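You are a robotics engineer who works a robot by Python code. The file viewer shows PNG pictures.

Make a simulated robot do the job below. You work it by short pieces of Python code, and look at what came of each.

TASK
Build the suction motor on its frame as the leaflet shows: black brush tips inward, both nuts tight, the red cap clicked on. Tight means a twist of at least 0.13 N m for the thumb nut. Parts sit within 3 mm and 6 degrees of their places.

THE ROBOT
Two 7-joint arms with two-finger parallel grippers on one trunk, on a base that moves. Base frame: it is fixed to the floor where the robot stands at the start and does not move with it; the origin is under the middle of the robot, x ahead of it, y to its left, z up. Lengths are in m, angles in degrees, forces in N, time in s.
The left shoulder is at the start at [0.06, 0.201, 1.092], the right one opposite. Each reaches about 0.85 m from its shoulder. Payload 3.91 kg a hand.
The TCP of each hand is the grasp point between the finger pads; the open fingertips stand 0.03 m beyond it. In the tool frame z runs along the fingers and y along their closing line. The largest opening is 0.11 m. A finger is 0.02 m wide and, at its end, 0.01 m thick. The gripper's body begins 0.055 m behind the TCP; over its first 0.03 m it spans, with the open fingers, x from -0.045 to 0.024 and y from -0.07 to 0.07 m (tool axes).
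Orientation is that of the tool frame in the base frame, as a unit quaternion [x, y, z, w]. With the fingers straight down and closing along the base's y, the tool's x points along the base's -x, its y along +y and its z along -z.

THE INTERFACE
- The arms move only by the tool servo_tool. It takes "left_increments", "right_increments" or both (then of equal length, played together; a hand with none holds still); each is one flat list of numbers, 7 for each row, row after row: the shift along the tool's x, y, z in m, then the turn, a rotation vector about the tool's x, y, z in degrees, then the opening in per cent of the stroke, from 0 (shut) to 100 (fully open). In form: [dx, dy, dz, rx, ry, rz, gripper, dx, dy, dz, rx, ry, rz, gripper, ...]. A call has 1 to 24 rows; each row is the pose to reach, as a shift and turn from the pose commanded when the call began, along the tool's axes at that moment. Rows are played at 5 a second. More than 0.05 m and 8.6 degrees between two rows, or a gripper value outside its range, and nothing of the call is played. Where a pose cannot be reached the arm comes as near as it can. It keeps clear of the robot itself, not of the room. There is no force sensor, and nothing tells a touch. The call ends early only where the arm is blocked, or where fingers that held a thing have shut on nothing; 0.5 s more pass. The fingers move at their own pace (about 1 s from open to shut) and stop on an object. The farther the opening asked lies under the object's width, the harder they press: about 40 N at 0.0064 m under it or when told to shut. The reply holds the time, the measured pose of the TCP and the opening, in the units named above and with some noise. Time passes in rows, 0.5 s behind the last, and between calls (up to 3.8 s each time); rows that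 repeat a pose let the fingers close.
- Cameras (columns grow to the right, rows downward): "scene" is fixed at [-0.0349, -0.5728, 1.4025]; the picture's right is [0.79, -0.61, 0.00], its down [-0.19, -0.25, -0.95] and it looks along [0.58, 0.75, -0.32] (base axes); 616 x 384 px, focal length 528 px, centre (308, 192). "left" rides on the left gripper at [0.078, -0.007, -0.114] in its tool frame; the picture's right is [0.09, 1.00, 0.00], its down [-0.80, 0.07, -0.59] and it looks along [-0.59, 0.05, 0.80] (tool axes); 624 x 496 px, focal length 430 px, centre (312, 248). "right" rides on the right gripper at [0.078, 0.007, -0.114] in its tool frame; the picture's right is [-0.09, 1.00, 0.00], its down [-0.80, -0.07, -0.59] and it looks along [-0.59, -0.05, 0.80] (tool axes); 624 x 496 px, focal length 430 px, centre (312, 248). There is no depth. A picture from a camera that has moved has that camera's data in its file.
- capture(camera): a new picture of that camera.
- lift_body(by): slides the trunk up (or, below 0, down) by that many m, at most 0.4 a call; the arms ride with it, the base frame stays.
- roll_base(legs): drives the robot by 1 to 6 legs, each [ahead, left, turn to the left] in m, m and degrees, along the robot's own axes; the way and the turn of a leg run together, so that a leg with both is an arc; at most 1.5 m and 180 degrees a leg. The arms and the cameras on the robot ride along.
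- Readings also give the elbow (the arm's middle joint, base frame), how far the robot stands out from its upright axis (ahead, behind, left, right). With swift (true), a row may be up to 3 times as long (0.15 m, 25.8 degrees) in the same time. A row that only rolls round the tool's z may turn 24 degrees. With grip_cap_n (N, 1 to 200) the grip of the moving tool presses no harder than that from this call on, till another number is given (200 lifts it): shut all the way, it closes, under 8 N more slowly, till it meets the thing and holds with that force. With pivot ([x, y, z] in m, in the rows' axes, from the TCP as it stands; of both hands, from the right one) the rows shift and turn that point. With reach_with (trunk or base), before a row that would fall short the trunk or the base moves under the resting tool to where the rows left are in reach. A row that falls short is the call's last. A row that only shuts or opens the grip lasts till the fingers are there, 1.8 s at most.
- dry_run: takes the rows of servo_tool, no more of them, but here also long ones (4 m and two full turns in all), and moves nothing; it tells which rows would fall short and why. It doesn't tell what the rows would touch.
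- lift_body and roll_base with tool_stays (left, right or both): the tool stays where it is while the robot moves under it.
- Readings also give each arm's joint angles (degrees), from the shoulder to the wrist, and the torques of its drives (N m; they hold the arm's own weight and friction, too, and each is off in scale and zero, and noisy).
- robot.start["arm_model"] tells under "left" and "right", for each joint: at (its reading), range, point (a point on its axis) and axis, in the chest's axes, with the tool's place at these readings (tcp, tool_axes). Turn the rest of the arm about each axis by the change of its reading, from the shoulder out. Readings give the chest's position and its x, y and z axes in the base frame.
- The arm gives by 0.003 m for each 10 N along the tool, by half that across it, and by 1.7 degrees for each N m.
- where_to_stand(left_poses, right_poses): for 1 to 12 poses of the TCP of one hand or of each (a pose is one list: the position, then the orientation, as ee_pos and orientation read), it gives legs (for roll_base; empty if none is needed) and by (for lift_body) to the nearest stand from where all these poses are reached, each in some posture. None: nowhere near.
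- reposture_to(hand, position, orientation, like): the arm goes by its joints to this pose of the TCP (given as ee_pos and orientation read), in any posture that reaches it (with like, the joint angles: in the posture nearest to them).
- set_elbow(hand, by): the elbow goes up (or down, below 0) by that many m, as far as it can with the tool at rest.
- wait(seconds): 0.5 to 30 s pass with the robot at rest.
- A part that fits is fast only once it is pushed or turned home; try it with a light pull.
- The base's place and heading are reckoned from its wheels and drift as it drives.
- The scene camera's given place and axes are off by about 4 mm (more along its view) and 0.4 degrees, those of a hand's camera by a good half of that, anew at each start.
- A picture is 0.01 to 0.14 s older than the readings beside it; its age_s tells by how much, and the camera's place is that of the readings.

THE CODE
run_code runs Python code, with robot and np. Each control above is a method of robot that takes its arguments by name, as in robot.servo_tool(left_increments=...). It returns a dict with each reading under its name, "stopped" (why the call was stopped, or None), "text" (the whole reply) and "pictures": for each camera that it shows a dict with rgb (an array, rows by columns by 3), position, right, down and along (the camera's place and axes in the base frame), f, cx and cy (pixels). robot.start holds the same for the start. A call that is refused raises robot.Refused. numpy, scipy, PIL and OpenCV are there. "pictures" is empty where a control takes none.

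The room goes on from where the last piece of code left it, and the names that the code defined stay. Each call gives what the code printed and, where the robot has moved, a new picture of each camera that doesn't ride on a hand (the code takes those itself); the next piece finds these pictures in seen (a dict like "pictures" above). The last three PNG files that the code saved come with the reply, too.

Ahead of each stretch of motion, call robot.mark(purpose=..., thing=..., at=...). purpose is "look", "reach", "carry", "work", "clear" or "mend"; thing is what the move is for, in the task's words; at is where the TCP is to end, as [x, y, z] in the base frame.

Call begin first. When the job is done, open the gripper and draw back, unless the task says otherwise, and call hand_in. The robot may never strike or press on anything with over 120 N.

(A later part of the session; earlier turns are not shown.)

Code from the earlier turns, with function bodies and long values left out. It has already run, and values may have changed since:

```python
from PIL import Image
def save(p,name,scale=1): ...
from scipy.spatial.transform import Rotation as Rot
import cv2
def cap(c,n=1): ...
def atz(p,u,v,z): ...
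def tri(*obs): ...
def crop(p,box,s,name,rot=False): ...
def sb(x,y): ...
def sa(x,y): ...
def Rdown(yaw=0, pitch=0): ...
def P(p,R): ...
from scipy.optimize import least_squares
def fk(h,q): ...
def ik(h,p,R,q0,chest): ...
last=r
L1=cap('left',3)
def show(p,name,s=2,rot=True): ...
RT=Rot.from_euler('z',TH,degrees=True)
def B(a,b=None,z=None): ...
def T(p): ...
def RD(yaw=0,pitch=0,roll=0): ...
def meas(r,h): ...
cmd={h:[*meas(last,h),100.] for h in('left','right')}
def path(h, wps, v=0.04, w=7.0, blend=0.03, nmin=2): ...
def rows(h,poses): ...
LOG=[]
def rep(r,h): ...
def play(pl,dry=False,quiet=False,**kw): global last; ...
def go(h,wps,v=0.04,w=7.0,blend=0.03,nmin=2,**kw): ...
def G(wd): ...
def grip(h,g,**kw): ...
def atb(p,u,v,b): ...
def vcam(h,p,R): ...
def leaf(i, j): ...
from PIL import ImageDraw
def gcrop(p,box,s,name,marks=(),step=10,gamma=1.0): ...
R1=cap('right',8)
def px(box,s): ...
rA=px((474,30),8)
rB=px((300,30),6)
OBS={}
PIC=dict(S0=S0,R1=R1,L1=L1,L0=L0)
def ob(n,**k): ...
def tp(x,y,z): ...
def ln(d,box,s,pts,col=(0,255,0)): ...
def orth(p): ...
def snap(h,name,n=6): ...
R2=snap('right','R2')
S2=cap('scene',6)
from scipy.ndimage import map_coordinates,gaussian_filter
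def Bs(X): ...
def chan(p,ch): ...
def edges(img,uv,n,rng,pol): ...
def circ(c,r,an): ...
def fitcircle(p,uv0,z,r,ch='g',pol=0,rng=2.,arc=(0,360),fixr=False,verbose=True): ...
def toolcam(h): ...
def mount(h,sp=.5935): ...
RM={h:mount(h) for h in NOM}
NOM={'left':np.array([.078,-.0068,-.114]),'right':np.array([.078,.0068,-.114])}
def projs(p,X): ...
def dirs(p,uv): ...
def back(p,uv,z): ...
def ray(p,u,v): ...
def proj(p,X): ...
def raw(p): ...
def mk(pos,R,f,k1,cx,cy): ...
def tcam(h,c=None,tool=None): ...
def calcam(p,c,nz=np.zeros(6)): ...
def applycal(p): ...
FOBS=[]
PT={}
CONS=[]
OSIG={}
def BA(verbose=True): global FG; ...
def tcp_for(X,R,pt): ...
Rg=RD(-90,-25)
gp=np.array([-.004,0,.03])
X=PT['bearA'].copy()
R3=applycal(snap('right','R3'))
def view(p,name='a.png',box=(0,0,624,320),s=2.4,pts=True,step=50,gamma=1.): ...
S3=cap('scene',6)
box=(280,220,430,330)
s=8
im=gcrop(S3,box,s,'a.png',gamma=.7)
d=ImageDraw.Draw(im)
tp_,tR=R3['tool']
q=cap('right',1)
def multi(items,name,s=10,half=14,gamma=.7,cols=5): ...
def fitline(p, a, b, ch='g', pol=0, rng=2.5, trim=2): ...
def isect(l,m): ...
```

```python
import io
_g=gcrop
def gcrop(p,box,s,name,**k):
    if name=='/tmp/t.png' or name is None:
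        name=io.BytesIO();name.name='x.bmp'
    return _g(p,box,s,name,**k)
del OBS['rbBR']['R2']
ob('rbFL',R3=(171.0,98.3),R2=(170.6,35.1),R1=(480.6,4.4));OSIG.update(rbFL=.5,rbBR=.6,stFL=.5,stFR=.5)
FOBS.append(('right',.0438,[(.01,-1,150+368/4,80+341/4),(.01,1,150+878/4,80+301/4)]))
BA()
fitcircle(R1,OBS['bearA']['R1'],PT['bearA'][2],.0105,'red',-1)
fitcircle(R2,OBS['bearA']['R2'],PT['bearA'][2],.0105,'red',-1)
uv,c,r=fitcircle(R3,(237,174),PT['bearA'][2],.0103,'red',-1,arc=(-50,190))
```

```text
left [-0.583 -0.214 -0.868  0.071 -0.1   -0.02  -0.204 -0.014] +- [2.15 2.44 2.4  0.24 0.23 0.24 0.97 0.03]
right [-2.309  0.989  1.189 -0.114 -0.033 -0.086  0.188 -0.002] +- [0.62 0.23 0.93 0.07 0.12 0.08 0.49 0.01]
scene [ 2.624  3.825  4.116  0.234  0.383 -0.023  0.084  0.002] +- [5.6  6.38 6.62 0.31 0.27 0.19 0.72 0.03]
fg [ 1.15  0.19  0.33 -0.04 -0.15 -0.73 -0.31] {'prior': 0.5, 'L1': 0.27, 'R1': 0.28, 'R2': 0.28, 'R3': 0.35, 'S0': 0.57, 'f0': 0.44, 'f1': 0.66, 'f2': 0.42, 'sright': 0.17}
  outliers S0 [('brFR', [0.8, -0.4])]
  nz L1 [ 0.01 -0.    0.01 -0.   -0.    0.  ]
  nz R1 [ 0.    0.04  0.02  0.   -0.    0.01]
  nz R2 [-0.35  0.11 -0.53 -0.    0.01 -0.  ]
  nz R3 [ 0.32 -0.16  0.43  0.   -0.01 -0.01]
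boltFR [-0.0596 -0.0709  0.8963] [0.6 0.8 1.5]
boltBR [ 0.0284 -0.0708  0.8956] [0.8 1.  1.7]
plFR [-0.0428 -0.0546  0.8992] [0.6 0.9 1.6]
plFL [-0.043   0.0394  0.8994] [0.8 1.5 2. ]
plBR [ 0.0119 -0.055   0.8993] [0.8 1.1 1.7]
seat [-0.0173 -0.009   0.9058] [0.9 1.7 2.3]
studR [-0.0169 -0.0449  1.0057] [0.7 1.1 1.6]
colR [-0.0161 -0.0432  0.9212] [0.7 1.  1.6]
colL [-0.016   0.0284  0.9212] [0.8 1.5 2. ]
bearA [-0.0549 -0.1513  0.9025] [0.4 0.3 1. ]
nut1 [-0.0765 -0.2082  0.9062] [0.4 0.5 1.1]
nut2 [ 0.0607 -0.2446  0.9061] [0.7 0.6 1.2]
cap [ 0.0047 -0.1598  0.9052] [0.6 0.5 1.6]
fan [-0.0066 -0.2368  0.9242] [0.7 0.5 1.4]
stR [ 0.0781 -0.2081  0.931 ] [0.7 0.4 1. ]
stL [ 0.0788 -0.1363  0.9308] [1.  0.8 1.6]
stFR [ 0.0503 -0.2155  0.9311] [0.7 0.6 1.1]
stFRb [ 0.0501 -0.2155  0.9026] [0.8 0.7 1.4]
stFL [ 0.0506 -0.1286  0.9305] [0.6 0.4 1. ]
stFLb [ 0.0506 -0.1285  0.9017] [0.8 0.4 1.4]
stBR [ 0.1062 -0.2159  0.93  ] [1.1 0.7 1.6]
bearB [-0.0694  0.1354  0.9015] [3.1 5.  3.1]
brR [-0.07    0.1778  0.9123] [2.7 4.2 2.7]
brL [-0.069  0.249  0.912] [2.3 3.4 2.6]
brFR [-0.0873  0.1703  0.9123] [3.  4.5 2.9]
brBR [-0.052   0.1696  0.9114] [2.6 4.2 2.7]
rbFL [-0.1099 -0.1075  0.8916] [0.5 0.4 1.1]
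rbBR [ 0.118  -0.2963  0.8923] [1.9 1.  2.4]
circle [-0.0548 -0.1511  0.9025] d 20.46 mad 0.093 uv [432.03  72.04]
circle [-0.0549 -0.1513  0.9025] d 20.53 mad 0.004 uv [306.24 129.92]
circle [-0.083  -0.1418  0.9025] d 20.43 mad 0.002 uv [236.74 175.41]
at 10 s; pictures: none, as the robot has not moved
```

```python
PSIG=np.r_[[.0005]*3,[.05]*3]
def truetool(p):
    nz=p.get('nz',np.zeros(6));return p['tool'][0]+nz[:3],Rot.from_rotvec(nz[3:],degrees=True)*p['tool'][1]
def offs(p,pt=(0,0,.03)):
    a,R=truetool(p);return RT.inv().apply(a+R.apply(pt)-p['cmd'][0]-p['cmd'][1].apply(pt))
print(offs(R2),offs(R3))
off=offs(R3)
X=c.copy()-off
robot.mark(purpose='reach',thing='lower bearing',at=B(tcp_for(X+[0,0,-.0052],Rg,gp)).tolist())
go('right',[(tcp_for(X+[0,0,.014],Rg,gp),Rg,None),(tcp_for(X+[0,0,-.0052],Rg,gp),Rg,None)],v=[.012,.008],blend=.008)
R4=applycal(snap('right','R4'));view(R4)
```

```text
[ 0.0011  0.0018 -0.0003] [0.0015 0.0012 0.0007]
right t 11.9 at [-0.0837 -0.1525  0.9257] err mm [ 0.8 -0.5  0.2] rot [ 0.1  -0.15  0.01] w 0.0438 stop None
   q [6.3, 25.4, 0.9, 125.9, 9.5, 29.4, 76.1] tau [-3.79, -13.05, 2.73, -2.55, 0.24, 0.06, -0.02] chest 1.0917
R4 cam in meas tool [ 0.0792  0.008  -0.1125] [ 0.16 -0.1  -0.06] in cmd tool [ 0.0786  0.0085 -0.1131] [ 0.03 -0.01 -0.13]
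at 12 s; pictures: scene, a.png
```

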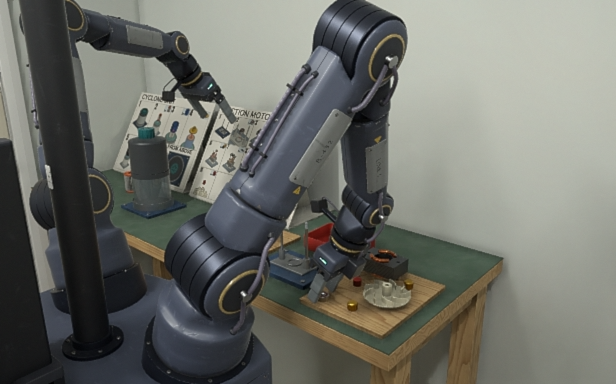

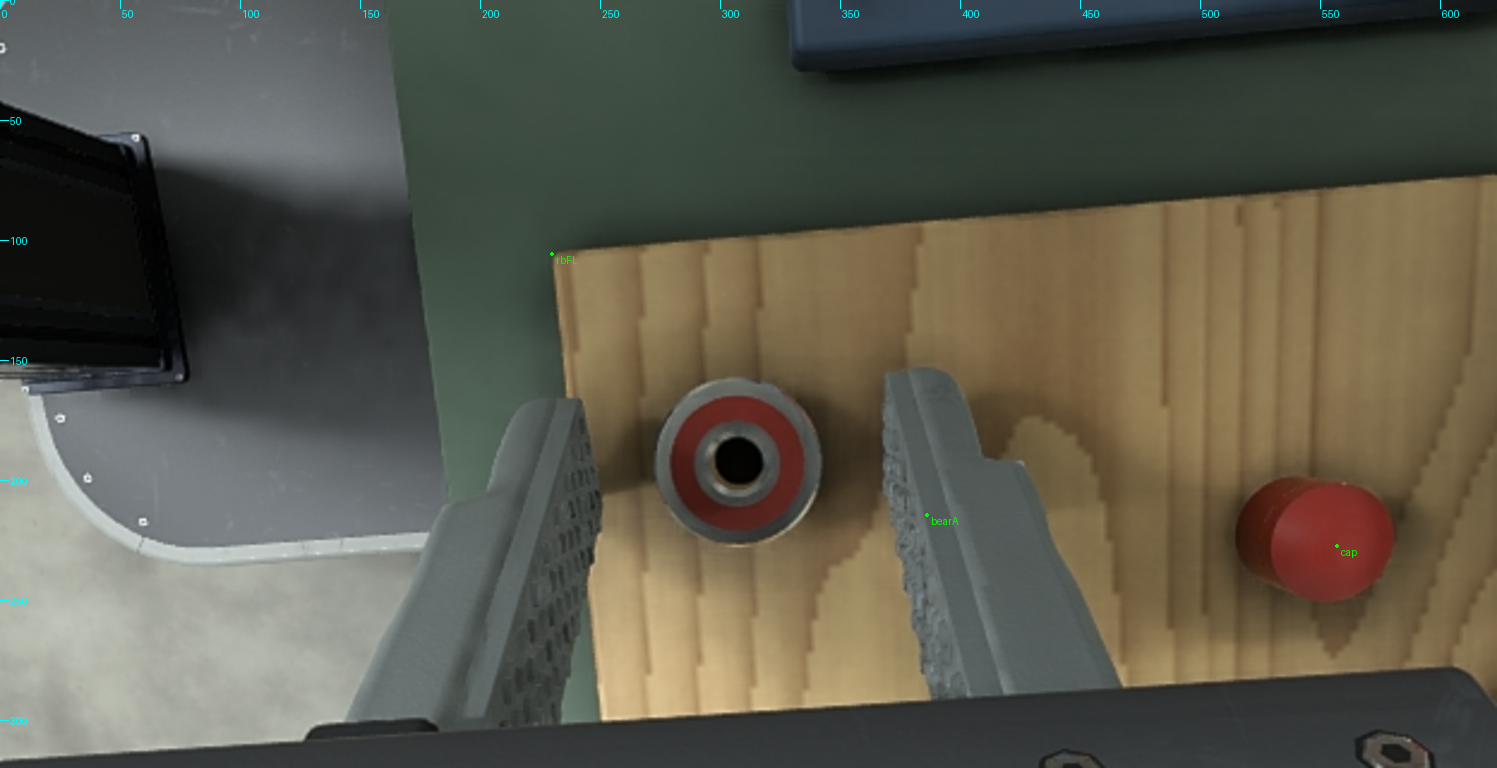

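```python
def bysize(p,uv,z,r,*a,**k):
    for i in range(2):
        uv,c,rr=fitcircle(p,uv,z,r,*a,verbose=False,**k);cz=p['position'][2];z=cz-(cz-z)*r/rr
    c=back(p,np.array([uv]),z)[0];return uv,c
def intool(p,X):
    a,R=truetool(p);return R.inv().apply(B(X)-a)
uv4,c4=bysize(R4,(307.5,193),.9025,.01025,'red',-1);print(uv4,c4,intool(R4,c4))
ob('bearA2',R3=uv,R4=uv4);ob('rbFL',R4=(230.2,105.0))
a,R=truetool(R4);print(T(a+R.apply(gp)))
if c4[2]-T(a+R.apply(gp))[2]>.0035:
    grip('right',0,grip_cap_n=20)
    R5=applycal(snap('right','R5'));view(R5)
    uv5,c5=bysize(R5,(307.5,193),.9025,.01025,'red',-1);print(uv5,c5,intool(R5,c5))
```

```text
(np.float64(307.3624039324992), np.float64(193.42542249173073)) [-0.0831 -0.1416  0.9006] [-0.0015 -0.0003  0.0261]
[-0.0828 -0.1421  0.896 ]
right t 13.3 at [-0.0829 -0.1532  0.928 ] err mm [ 1.6 -1.2  2.5] rot [0.12 0.13 0.24] w 0.0247 stop None
   q [6.2, 25.4, 0.8, 125.7, 9.4, 29.8, 76.2] tau [-2.77, -12.04, 2.22, -3.06, 0.13, 0.06, -0.04] chest 1.0917
R5 cam in meas tool [ 0.0771  0.0064 -0.1103] [-0.13 -0.1   0.06] in cmd tool [ 0.0769  0.0083 -0.1132] [ 0.1   0.03 -0.1 ]
(np.float64(308.2977640712372), np.float64(192.11909028075206)) [-0.0831 -0.1427  0.8992] [-0.0015  0.0001  0.027 ]
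at 13 s; pictures: scene, a.png
```

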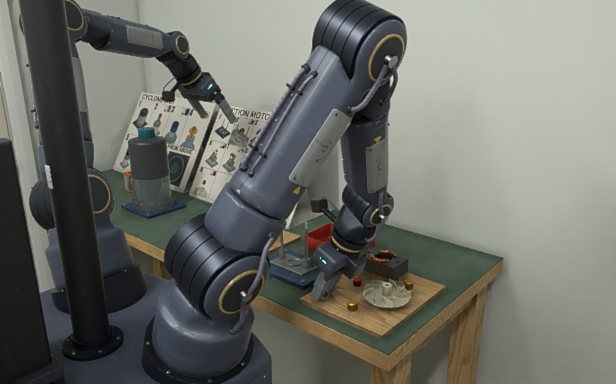

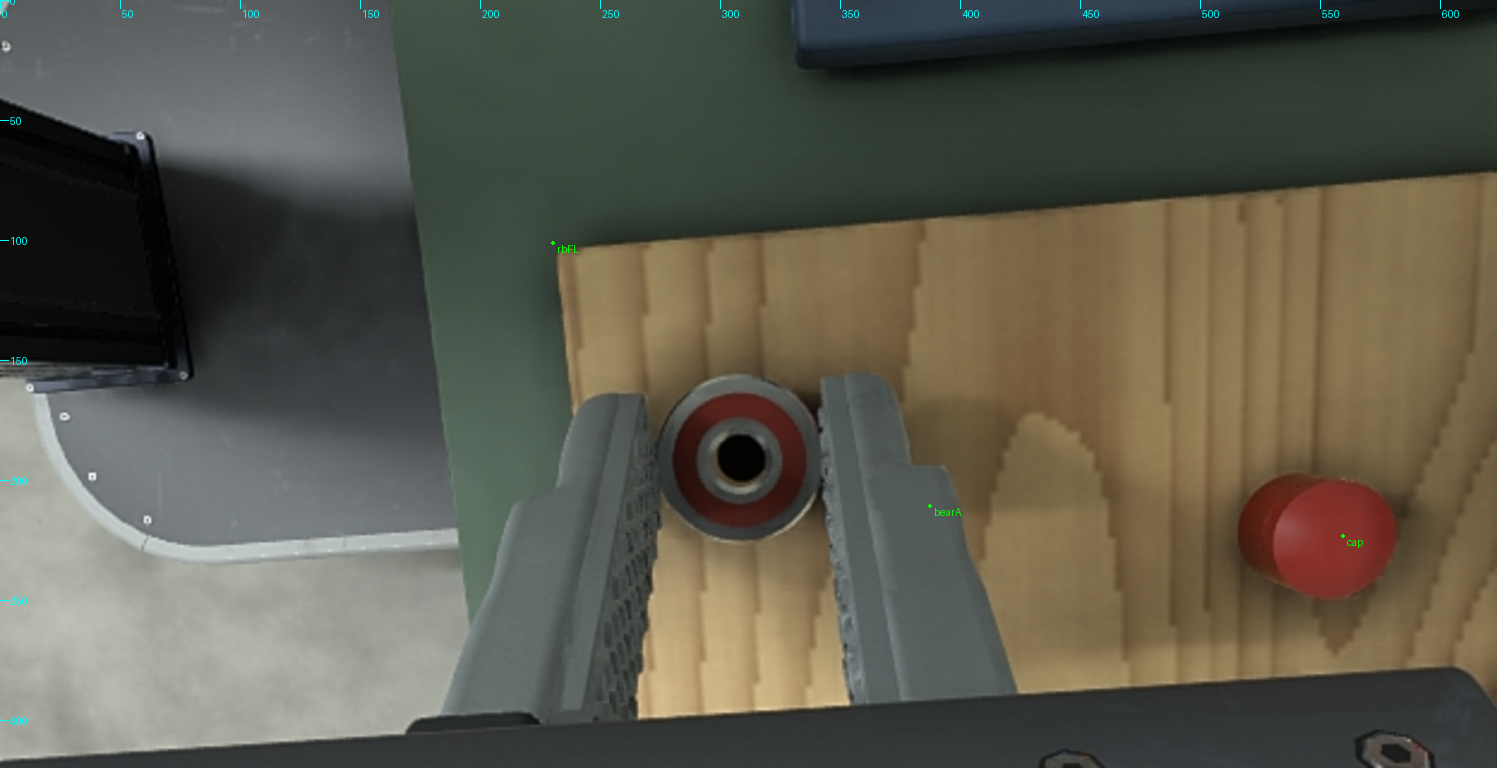

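```python
hp=np.array([-.0015,0,.0265]) # bearing top centre in tool
Rp=RD(0,-25)
seat=np.array([-.016,-.0075,.899])
robot.mark(purpose='carry',thing='lower bearing',at=B(tcp_for(seat+[0,0,.011],Rp,hp)).tolist())
wps=[(tcp_for([-.084,-.142,.96],Rg,hp),Rg,None),(tcp_for([-.06,-.11,1.05],RD(-60,-25),hp),RD(-60,-25),None),(tcp_for([.004,-.0075,1.055],RD(-5,-25),hp),RD(-5,-25),None),(tcp_for([.006,-.0075,1.02],Rp,hp),Rp,None)]
go('right',wps,v=[.025,.035,.03,.02],w=6.5)
R6=applycal(snap('right','R6'));view(R6)
```

```text
right t 17.6 at [ 0.016  -0.0067  1.0444] err mm [ 0.2  0.8 -0.3] rot [0.16 0.18 0.16] w 0.0246 stop None
   q [-16.4, 51.2, 17.0, 68.9, -16.0, 93.5, 38.9] tau [-6.07, -20.03, 3.9, -4.97, 0.26, 0.43, -0.06] chest 1.0915
R6 cam in meas tool [ 0.077   0.0085 -0.1144] [ 0.1  -0.15  0.01] in cmd tool [ 0.0764  0.0089 -0.1145] [ 0.02  0.03 -0.2 ]
at 18 s; pictures: scene, a.png
```

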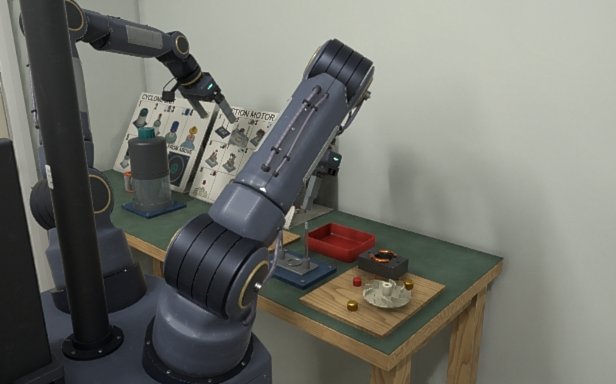

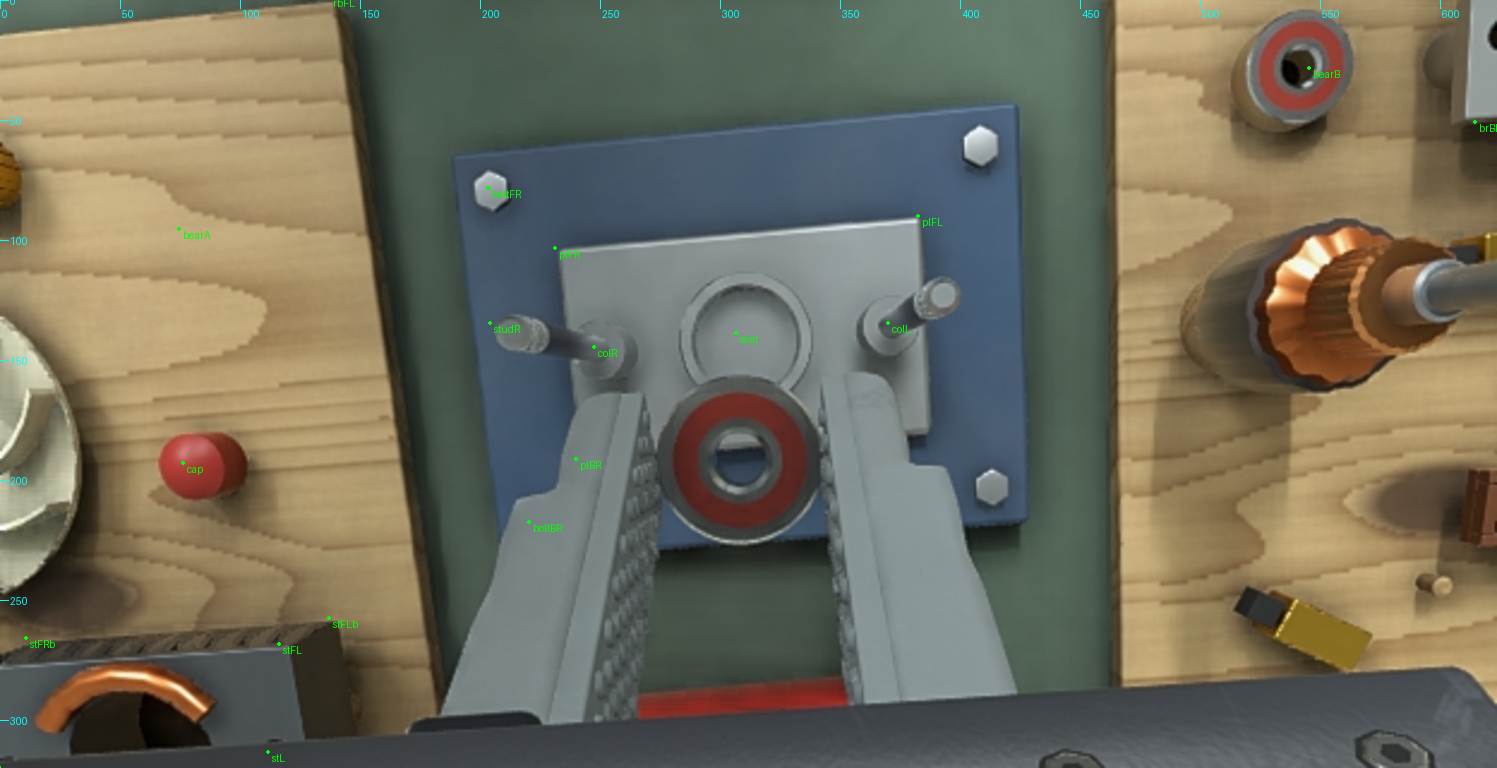

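```python
gcrop(R6,(185,40,435,235),6,'a.png',gamma=.9)
gcrop(R6,(480,0,624,290),4,'b.png',gamma=.9)
gcrop(R6,(0,170,170,330),6,'c.png',gamma=.7)
```

```text
at 18 s; pictures: a.png, b.png, c.png
```

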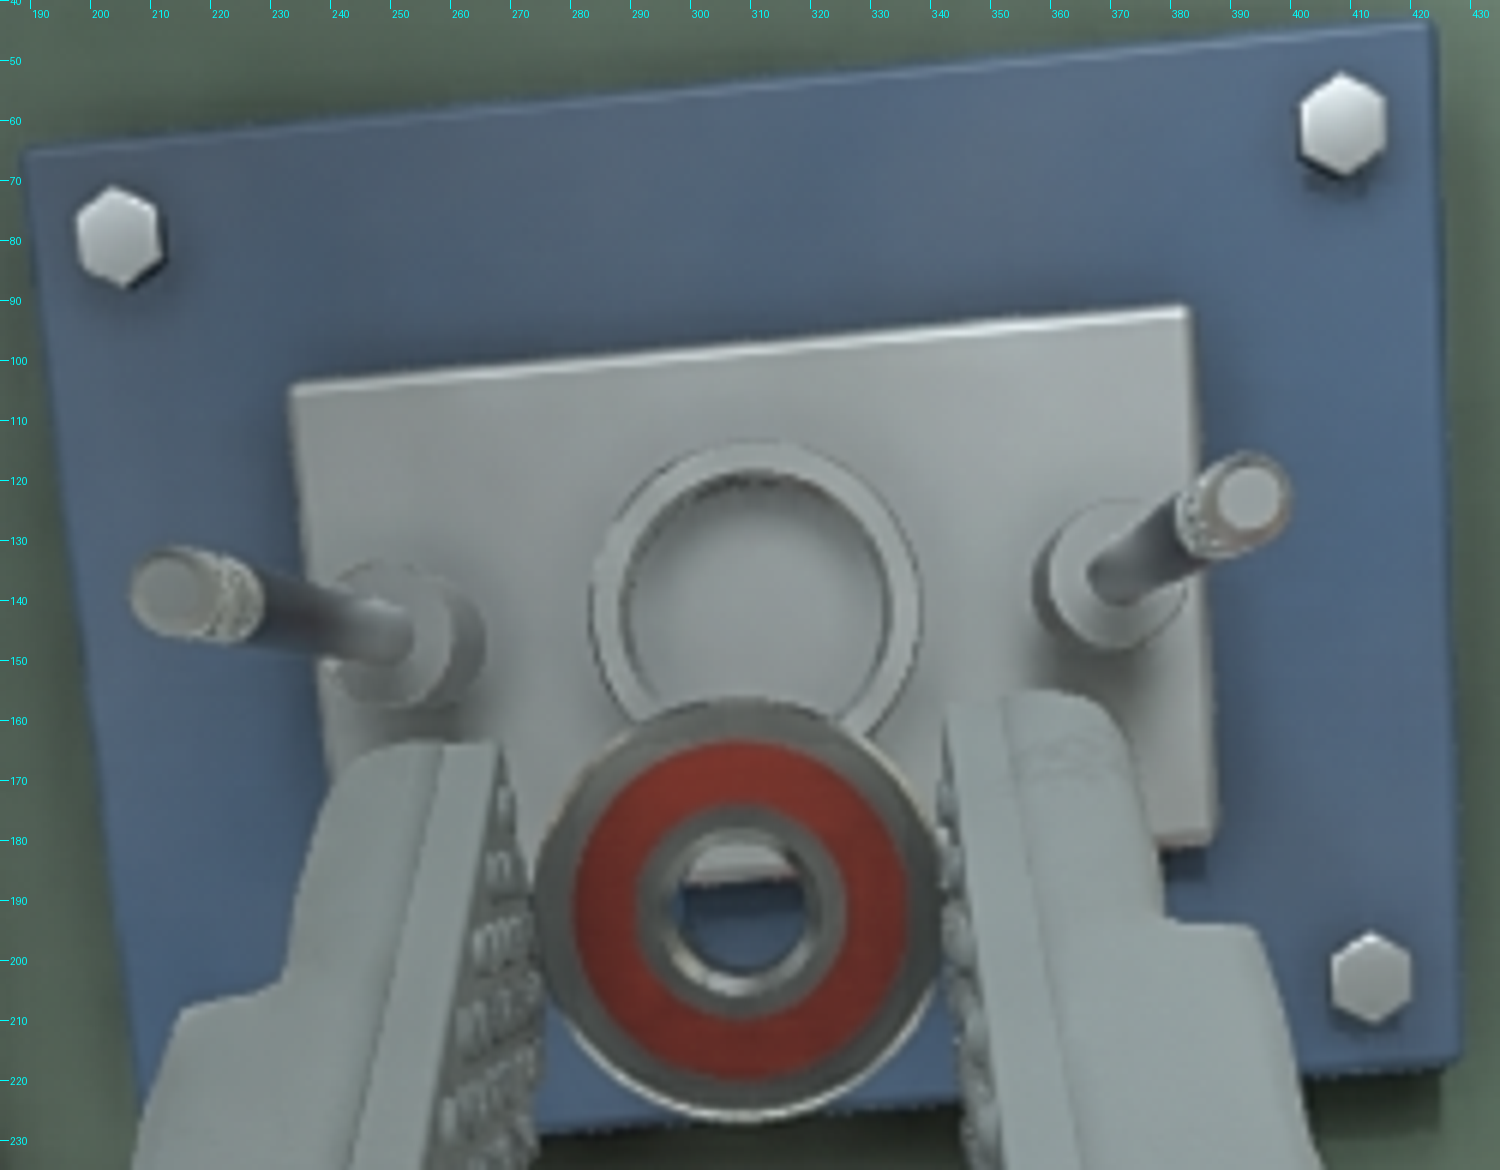

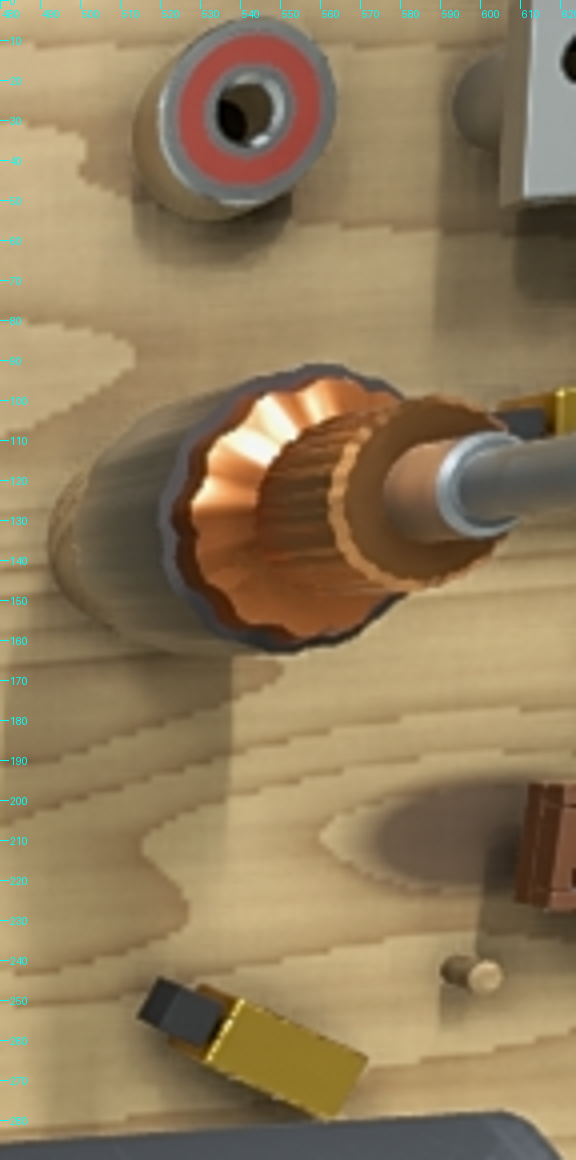

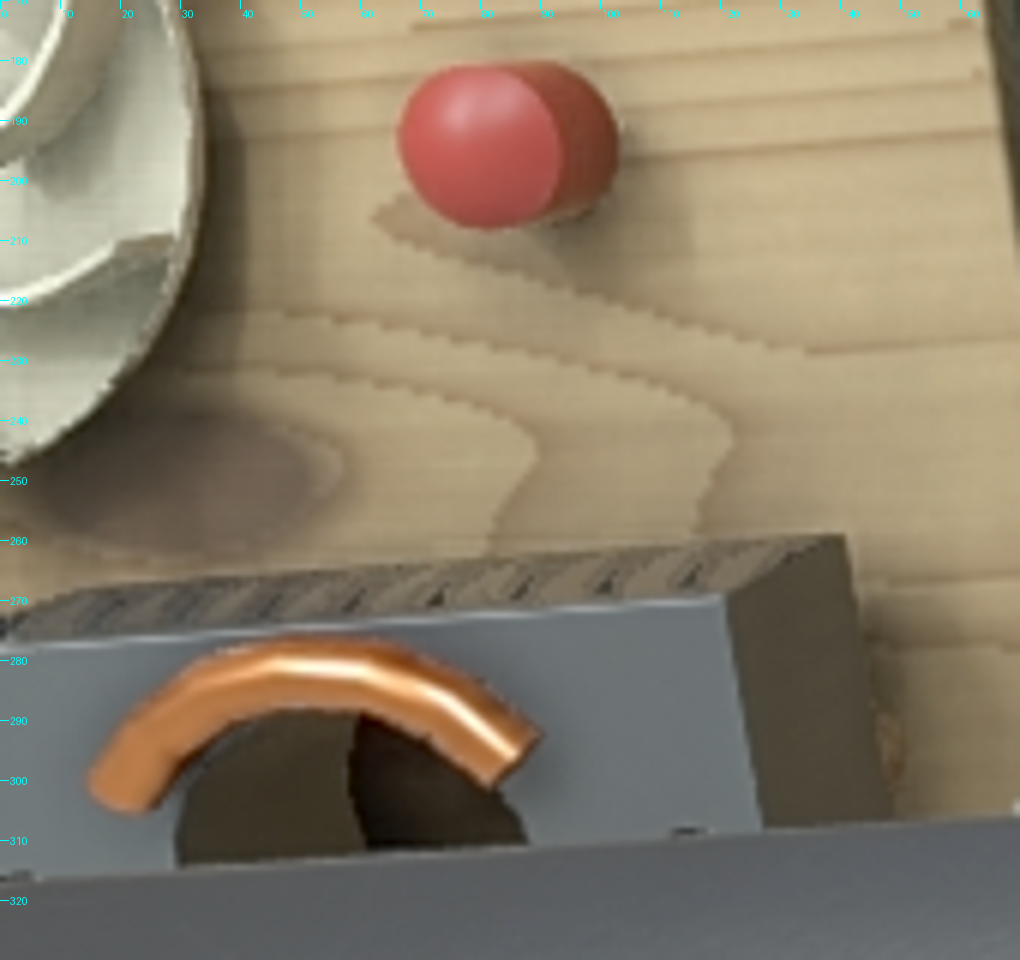

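```python
A6=px((185,40),6);B6=px((480,0),4);C6=px((0,170),6)
def meanoff(h,n=12):
    e=[meas(r,h)[0]-c[0] for hh,c,r in LOG if hh==h and not r.get('contact')][-n:]
    for p in [p for p in PIC.values() if p['hand']==h and 'cmd' in p and not p.get('contact')][-n:]:
        raw(p);Rt=p['raw'][1]*RM[h].inv();e.append(p['raw'][0]-Rt.apply(NOM[h])-p['cmd'][0])
    return np.mean(e,0)
def fuse(p):
    h=p['hand'];raw(p);Rt=p['raw'][1]*RM[h].inv();a=p['raw'][0]-Rt.apply(NOM[h])
    m=(a+p['meas'][0])/2
    p['tool']=(m if p.get('contact') else .5*(p['cmd'][0]+meanoff(h))+.5*m,Rot.concatenate([Rt,Rt,p['meas'][1]]).mean());return applycal(p)
for k in('R2','R3','R4','R5','R6'): fuse(PIC[k])
print(RT.inv().apply(meanoff('right')))
ob('boltFR',R6=A6(118,237));ob('boltFL',R6=A6(1343,123));ob('boltBL',R6=A6(1371,978))
ob('plFR',R6=A6(289,384));ob('plFL',R6=A6(1191,304));ob('plBL',R6=A6(1217,829))
ob('studR',R6=A6(169,592));ob('studL',R6=A6(1250,498))
ob('colR',R6=A6(381,636));ob('colL',R6=A6(1121,573))
ob('seat',R6=fitcircle(R6,A6(755,607),.903,.017,'g',-1,arc=(40,320))[0],R1=rA(757,545))
fitcircle(R6,A6(755,607),.903,.0137,'g',1,arc=(45,315))
ob('bearB',R6=fitcircle(R6,B6(249,108),.902,.01025,'red',-1)[0],L1=fitcircle(L1,OBS['bearB']['L1'],.902,.01025,'red',-1)[0])
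ob('brBR',R6=B6(524,201));ob('stFL',R6=C6(722,595));ob('stFLb',R6=C6(844,534));ob('cap',R6=C6(479,148))
ob('rbFL',R5=(231.5,103.8));ob('bearA2',R5=uv5)
OSIG.update(colR=.6,colL=.6,seat=.4,plFR=.5,plFL=.5,plBL=.5,plBR=.5,brBR=.5,brFR=.6);del OBS['seat']['S0']
CONS[:]=[lambda P:(P['studR']-P['colR'])[:2]/1e-4,lambda P:(P['studL']-P['colL'])[:2]/1e-4,lambda P:((P['studL']+P['studR'])/2-P['seat'])[:2]/1e-4,
 lambda P:[(P[a][2]-P[b][2])/1e-4 for a,b in(('studL','studR'),('colL','colR'),('plFR','plFL'),('plFR','plBL'),('plFR','plBR'),('boltFR','boltFL'),('boltFR','boltBL'),('boltFR','boltBR'),('bearA','bearB'),('bearA','bearA2'),('nut1','nut2'),('stL','stR'),('brL','brR'))],
 lambda P:[(np.linalg.norm(P[a]-P[b])-np.linalg.norm(P['studL']-P['studR']))/1e-4 for a,b in(('stL','stR'),('brL','brR'))]]
BA()
print(np.linalg.norm(PT['studL']-PT['studR']))
fitcircle(R6,A6(755,607),PT['seat'][2],.0137,'g',1,arc=(45,315))
uv6,c6=bysize(R6,(307.5,193),1.02,.01025,'red',-1);print(uv6,c6,intool(R6,c6),offs(R6))
```

```text
[0.0011 0.0006 0.0002]
circle [-0.0162 -0.0077  0.903 ] d 33.52 mad 0.058 uv [310.93 142.05]
circle [-0.0161 -0.0077  0.903 ] d 28.46 mad 0.058 uv [310.93 142.19]
circle [-0.0707  0.1325  0.902 ] d 20.52 mad 0.048 uv [542.37  27.66]
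circle [-0.0694  0.1352  0.902 ] d 20.51 mad 0.082 uv [13.4  98.12]
left [-0.169 -0.923 -0.792  0.09  -0.044  0.043 -0.383 -0.018] +- [1.93 1.93 2.34 0.22 0.21 0.23 0.91 0.01]
right [-2.427  1.054  1.331 -0.086 -0.013 -0.072  0.121 -0.003] +- [0.54 0.2  0.92 0.06 0.09 0.07 0.38 0.  ]
scene [ 0.925  4.05   0.775  0.222  0.147 -0.019  0.056 -0.005] +- [5.13 5.89 5.25 0.17 0.22 0.17 0.68 0.03]
fg [ 1.15  0.19  0.34 -0.2  -0.13 -0.72 -0.18] {'prior': 0.42, 'L1': 0.2, 'R1': 0.51, 'R2': 0.22, 'R3': 0.15, 'R4': 0.1, 'R5': 0.11, 'R6': 0.4, 'S0': 0.58, 'f0': 0.45, 'f1': 0.67, 'f2': 0.44, 'sright': 0.1, 'cons': 0.08}
  nz L1 [ 0.01 -0.03  0.03 -0.   -0.   -0.  ]
  nz R1 [ 0.03 -0.05 -0.15 -0.04 -0.    0.05]
  nz R2 [-0.33  0.55 -0.41  0.    0.    0.01]
  nz R3 [ 0.23  0.12  0.07  0.   -0.   -0.01]
  nz R4 [ 0.21 -0.21 -0.06 -0.   -0.   -0.  ]
  nz R5 [-0.18 -0.18 -0.04 -0.    0.    0.  ]
  nz R6 [-0.   -0.11  0.68  0.01  0.   -0.05]
boltFR [-0.06   -0.0716  0.8962] [0.4 0.4 1. ]
boltBR [ 0.0276 -0.0717  0.8962] [0.5 0.5 1. ]
boltBL [0.0273 0.0558 0.8962] [0.4 0.6 1. ]
boltFL [-0.0605  0.0556  0.8962] [0.5 0.5 1. ]
plFR [-0.0434 -0.055   0.899 ] [0.4 0.4 1.1]
plFL [-0.0437  0.039   0.899 ] [0.5 0.6 1.1]
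plBR [ 0.0115 -0.0555  0.899 ] [0.7 0.7 1.1]
plBL [0.01   0.0394 0.899 ] [0.5 0.6 1.1]
seat [-0.0164 -0.0078  0.9026] [0.4 0.4 1.4]
studR [-0.0162 -0.0437  1.0031] [0.3 0.4 0.9]
studL [-0.0165  0.0282  1.0031] [0.4 0.5 0.9]
colR [-0.0162 -0.0437  0.9208] [0.3 0.4 1.1]
colL [-0.0165  0.0282  0.9208] [0.4 0.5 1.1]
bearA [-0.0551 -0.1515  0.9018] [0.3 0.4 1. ]
nut1 [-0.0767 -0.2086  0.9055] [0.4 0.5 1. ]
nut2 [ 0.0607 -0.2449  0.9055] [0.6 0.6 1. ]
cap [ 0.0048 -0.1602  0.904 ] [0.5 0.5 1.4]
fan [-0.0068 -0.2372  0.9237] [0.6 0.5 1.3]
stR [ 0.0782 -0.2084  0.9304] [0.6 0.4 1. ]
stL [ 0.0786 -0.1366  0.9304] [0.6 0.4 1. ]
stFR [ 0.0502 -0.2158  0.9305] [0.6 0.6 1.1]
stFRb [ 0.05   -0.2158  0.902 ] [0.8 0.7 1.4]
stFL [ 0.0509 -0.1289  0.9295] [0.5 0.3 1. ]
stFLb [ 0.051  -0.1287  0.9004] [0.6 0.4 1.3]
stBR [ 0.1057 -0.2163  0.93  ] [1.  0.7 1.5]
bearB [-0.071   0.1329  0.9018] [0.6 0.7 1. ]
brR [-0.0713  0.1756  0.9117] [0.7 1.  1.2]
brL [-0.0703  0.2474  0.9117] [0.9 1.1 1.2]
brFR [-0.0889  0.1684  0.9122] [1.  1.2 1.8]
brBR [-0.0535  0.1675  0.911 ] [0.6 0.9 1.1]
rbFL [-0.1104 -0.1077  0.8908] [0.4 0.3 1.1]
rbBR [ 0.1177 -0.2967  0.8924] [1.7 1.  2.2]
bearA2 [-0.0834 -0.1422  0.9018] [0.3 0.3 1. ]
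0.07185208501117411
circle [-0.0162 -0.0079  0.9026] d 28.58 mad 0.057 uv [310.94 142.18]
(np.float64(308.3713368734715), np.float64(192.08614535335616)) [ 0.0067 -0.0064  1.021 ] [-0.0011  0.0001  0.0263] [0.001  0.001  0.0007]
at 18 s; pictures: none, as the robot has not moved
```

```python
hp=np.array([-.0012,.0001,.0264]);off=offs(R6)
seat=PT['seat'].copy()
X=np.r_[seat[:2],0]-off
go('right',[(tcp_for(X+[.004,0,.945],Rp,hp),Rp,None),(tcp_for(X+[0,0,.9175],Rp,hp),Rp,None)],v=[.022,.012])
R7=fuse(snap('right','R7'));view(R7);gcrop(R7,(240,130,380,250),8,'b.png')
```

```text
right t 19.5 at [-0.0058 -0.0096  0.9422] err mm [ 1.4 -0.7  0.9] rot [0.05 0.19 0.18] w 0.0246 stop None
   q [-14.0, 56.4, 14.4, 80.2, -18.1, 77.1, 39.0] tau [-5.55, -20.91, 4.26, -3.97, 0.32, 0.32, -0.06] chest 1.0915
R7 cam in meas tool [ 0.0766  0.0099 -0.114 ] [ 0.01 -0.17  0.04] in cmd tool [ 0.0754  0.009  -0.1157] [ 0.04  0.02 -0.14]
at 19 s; pictures: scene, a.png, b.png
```

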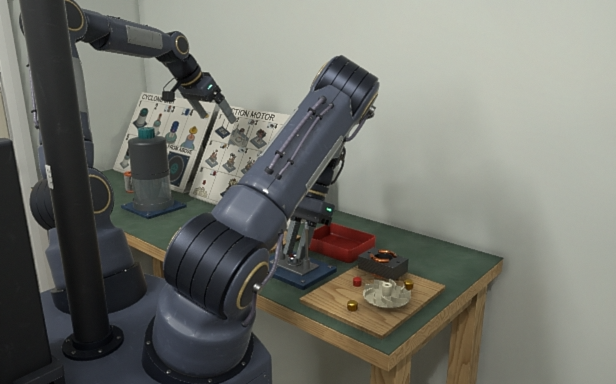

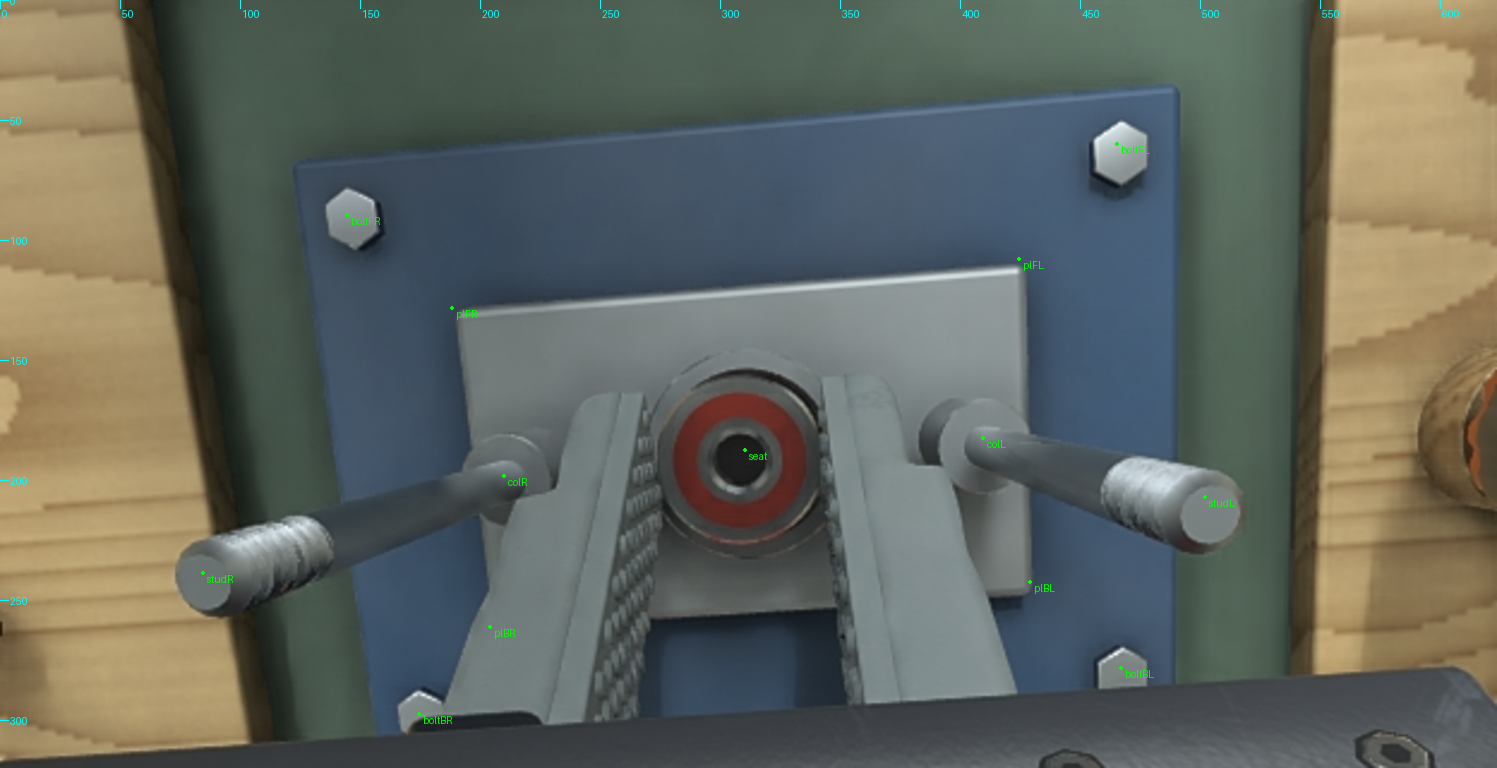

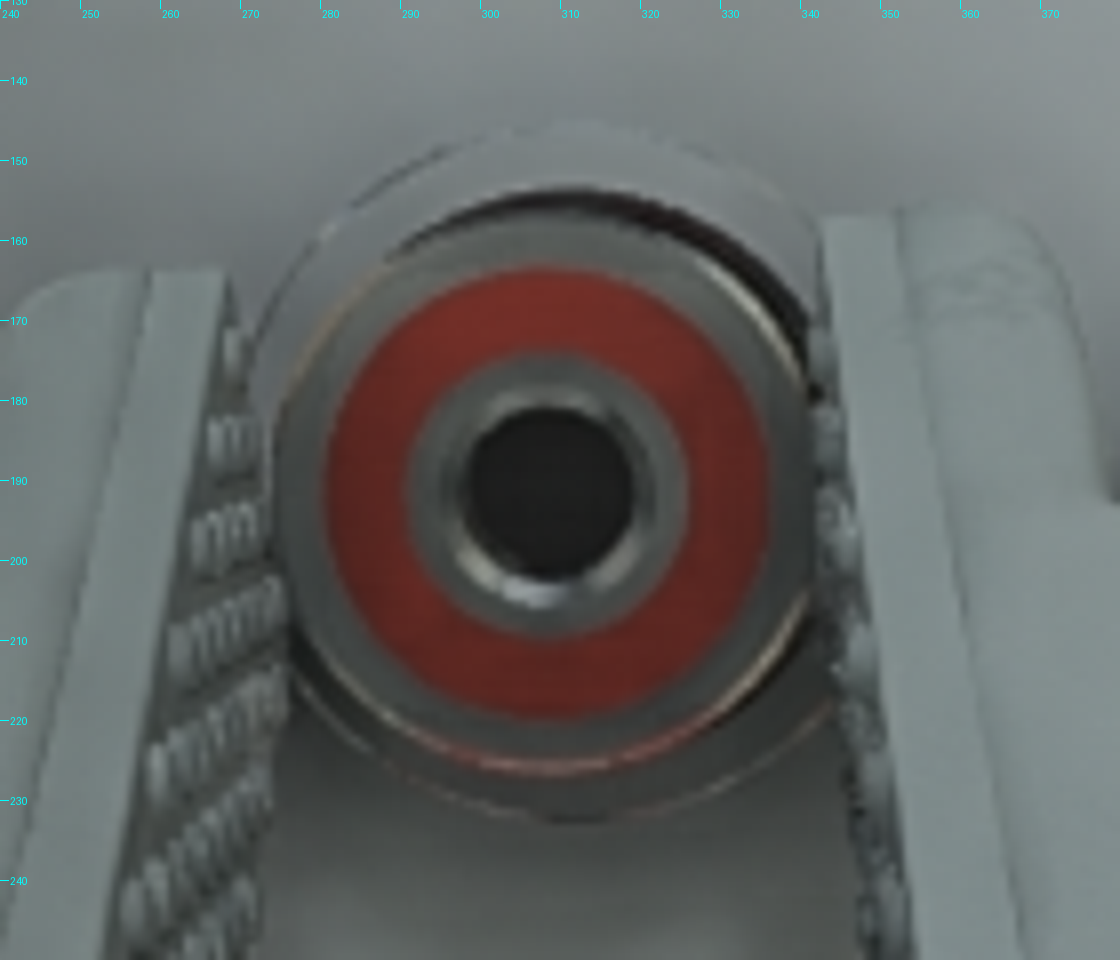

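```python
from scipy import ndimage as ndi
def rect(p,c,half,res=.0001):
    # top-down rectified patch on the plane z=c[2]; rows along +a, columns along +b (as the hand camera at yaw 0)
    ha,hb=(half,half) if np.isscalar(half) else half
    ta=np.arange(-ha,ha+1e-9,res);tb=np.arange(-hb,hb+1e-9,res);A_,B_=np.meshgrid(ta,tb,indexing='ij')
    uv=projs(p,Bs(np.c_[A_.ravel()+c[0],B_.ravel()+c[1],np.full(A_.size,c[2])]))-.5
    im=cv2.remap(p['rgb'],uv[:,0].reshape(A_.shape).astype(np.float32),uv[:,1].reshape(A_.shape).astype(np.float32),cv2.INTER_CUBIC)
    return im,ta,tb
def bolt(p,n):
    c=PT[n];im,ta,tb=rect(p,c,.009);r=gaussian_filter(im[...,0].astype(float),1)
    bg=np.median(np.r_[r[0],r[-1],r[:,0],r[:,-1]]);fg=np.percentile(r[70:110,70:110],15)
    lab,k=ndi.label(r>(bg+fg)/2);l=lab[90,90]
    if l==0 or fg<bg+12: return None
    m=lab==l;area=m.sum()*.01;i,j=ndi.center_of_mass(m)
    if not(52<area<80): return None
    return tuple(proj(p,B(c+[ta[0]+i*1e-4,tb[0]+j*1e-4,0]))),area
def bolts(k):
    for n in('boltFR','boltFL','boltBR','boltBL'):
        b=bolt(PIC[k],n)
        if b: print(k,n,np.round(b[0],2),round(b[1],1),np.round(OBS[n].get(k,(0,0)),2));OBS[n][k]=b[0]
for k in('R1','R6','R7'):bolts(k)
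ob('studR',R7=fitcircle(R7,(85,242),1.003,.0022,'g',0,rng=1.5)[0]);ob('studL',R7=fitcircle(R7,(504,214.5),1.003,.0022,'g',0,rng=1.5)[0])
ob('seat',R7=fitcircle(R7,(311.3,189.5),.9026,.0168,'g',-1,arc=((-30,30),(130,250)))[0])
lf=fitline(R7,(190.5,129.8),(425.5,110.5));lr=fitline(R7,(190.5,130),(196,180));ll=fitline(R7,(426,111),(427.5,165))
ob('plFR',R7=isect(lf,lr));ob('plFL',R7=isect(lf,ll))
multi([(R7,OBS[n]['R7'],n) for n in OBS if 'R7' in OBS[n]],'a.png',half=18,s=8)
BA(['seat','studR','studL','colR','plFR','boltFR','bearA'])
a,R=truetool(R7);uv7,c7=bysize(R7,(307.5,193),.918,.01025,'red',-1);print(uv7,c7,intool(R7,c7),T(a+R.apply(hp)),offs(R7),R7['nz'])
```

```text
R1 boltFR [511.8   58.29] 66.6 [511.75  58.38]
R1 boltBR [496.83 141.35] 68.6 [496.88 141.25]
R1 boltBL [614.   132.11] 67.1 [613.88 132.12]
R6 boltFR [204.6   79.22] 63.8 [204.67  79.5 ]
R6 boltFL [408.78  60.43] 61.6 [408.83  60.5 ]
R6 boltBL [413.56 202.78] 64.2 [413.5 203. ]
R7 boltFR [146.56  90.69] 61.3 [0 0]
R7 boltFL [467.17  63.36] 59.5 [0 0]
R7 boltBL [467.82 279.29] 52.4 [0 0]
circle [-0.0154 -0.0439  1.003 ] d 4.09 mad 0.019 uv [ 84.67 242.77]
circle [-0.0152  0.0286  1.003 ] d 4.05 mad 0.017 uv [504.56 214.58]
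circle [-0.015  -0.0074  0.9026] d 34.37 mad 0.044 uv [311.69 190.87]
left [-0.455 -0.628 -0.866  0.076 -0.066  0.025 -0.291 -0.019] +- [1.94 1.87 2.35 0.22 0.22 0.22 0.89 0.01]
right [-2.674  1.124  1.735 -0.06  -0.013 -0.044 -0.172 -0.002] +- [0.51 0.2  0.87 0.05 0.08 0.07 0.34 0.  ]
scene [-0.921  4.305  0.777  0.233  0.134 -0.112  0.095 -0.006] +- [5.08 5.88 5.21 0.16 0.22 0.17 0.68 0.03]
fg [ 1.16  0.2   0.35 -0.46 -0.1  -0.72 -0.05] {'prior': 0.61, 'L1': 0.2, 'R1': 0.65, 'R2': 0.21, 'R3': 0.15, 'R4': 0.1, 'R5': 0.11, 'R6': 0.69, 'R7': 0.71, 'S0': 0.54, 'f0': 0.44, 'f1': 0.68, 'f2': 0.46, 'sright': 0.08, 'cons': 0.11}
  outliers R1 [('seat', [-0.2, 1.0])]
boltFR [-0.0601 -0.0714  0.8958] [0.3 0.3 1. ]
plFR [-0.0432 -0.0548  0.8987] [0.4 0.3 1. ]
seat [-0.016  -0.0077  0.9029] [0.3 0.3 1.3]
studR [-0.0161 -0.0436  1.0032] [0.3 0.3 0.9]
studL [-0.0159  0.0283  1.0032] [0.3 0.4 0.9]
colR [-0.0161 -0.0436  0.9207] [0.3 0.3 1.1]
bearA [-0.0551 -0.1515  0.9016] [0.3 0.4 1. ]
(np.float64(308.3223067696702), np.float64(192.09968680584052)) [-0.0163 -0.0083  0.9173] [-0.0011  0.0001  0.0264] [-0.0162 -0.0083  0.9172] [0.0012 0.0005 0.0004] [-0.0006 -0.0003 -0.0001 -0.0431 -0.002   0.0611]
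at 19 s; pictures: a.png
```

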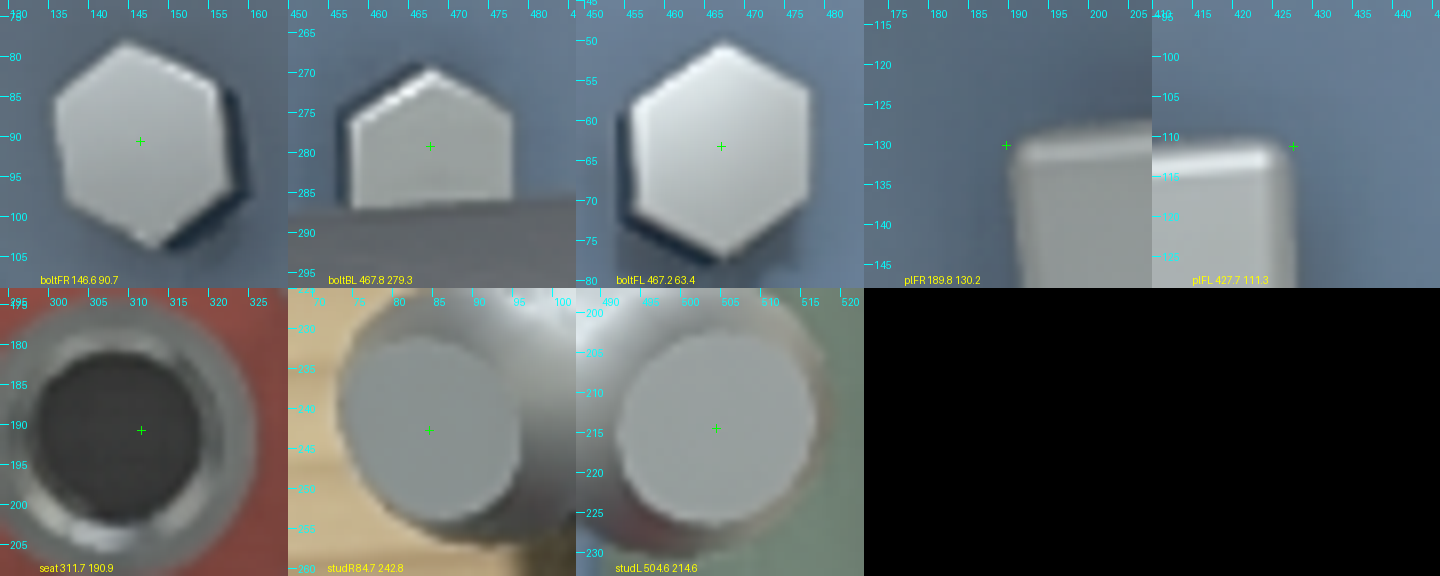

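```python
del OBS['boltBL']['R7']
def rel(h,*ds,**kw):
    p=T(cmd[h][0]);return go(h,[(p+np.array(d),None,None) for d in ds],**kw)
rel('right',[0,.0006,-.002],[0,.0006,-.007],v=.003)
R8=fuse(snap('right','R8'));uv8,c8=bysize(R8,(307.5,193),.911,.01025,'red',-1);print(uv8,c8,intool(R8,c8))
gcrop(R8,(240,130,380,250),6,'a.png')
if np.linalg.norm(np.array(uv8)-uv7)<1:
    robot.mark(purpose='clear',thing='lower bearing',at=B(.03,-.0077,1.06).tolist())
    grip('right',G(.032))
    R9=fuse(snap('right','R9'));uv9,c9=bysize(R9,(307.5,193),.911,.01025,'red',-1);print(uv9,c9,intool(R9,c9))
    gcrop(R9,(240,130,380,250),6,'b.png')
```

```text
right t 20.5 at [-0.0064 -0.009   0.9332] err mm [ 0.9 -0.8 -1.1] rot [0.01 0.06 0.06] w 0.0246 stop None
   q [-13.9, 57.3, 14.1, 80.1, -18.3, 76.4, 38.9] tau [-6.29, -19.86, 4.21, -4.18, 0.25, 0.32, 0.01] chest 1.0916
R8 cam in meas tool [ 0.0763  0.0096 -0.1155] [ 0.07  0.02 -0.07] in cmd tool [ 0.0749  0.0088 -0.115 ] [ 0.09  0.08 -0.13]
(np.float64(308.34831485081907), np.float64(192.10567657275357)) [-0.0158 -0.0076  0.9096] [-0.0011  0.0001  0.0264]
right t 21.3 at [-0.0061 -0.0088  0.9335] err mm [ 1.2 -0.5 -0.8] rot [-0.06  0.2   0.21] w 0.0323 stop None
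   q [-14.0, 57.3, 14.1, 79.9, -18.3, 76.6, 39.0] tau [-5.98, -20.81, 4.54, -3.88, 0.32, 0.35, -0.02] chest 1.0915
R9 cam in meas tool [ 0.0765  0.0096 -0.1154] [-0.   -0.07  0.06] in cmd tool [ 0.0747  0.0091 -0.1155] [ 0.14  0.13 -0.11]
(np.float64(308.2871682716336), np.float64(191.58338623359754)) [-0.0158 -0.0075  0.9096] [-0.001   0.0001  0.0266]
at 21 s; pictures: scene, a.png, b.png
```

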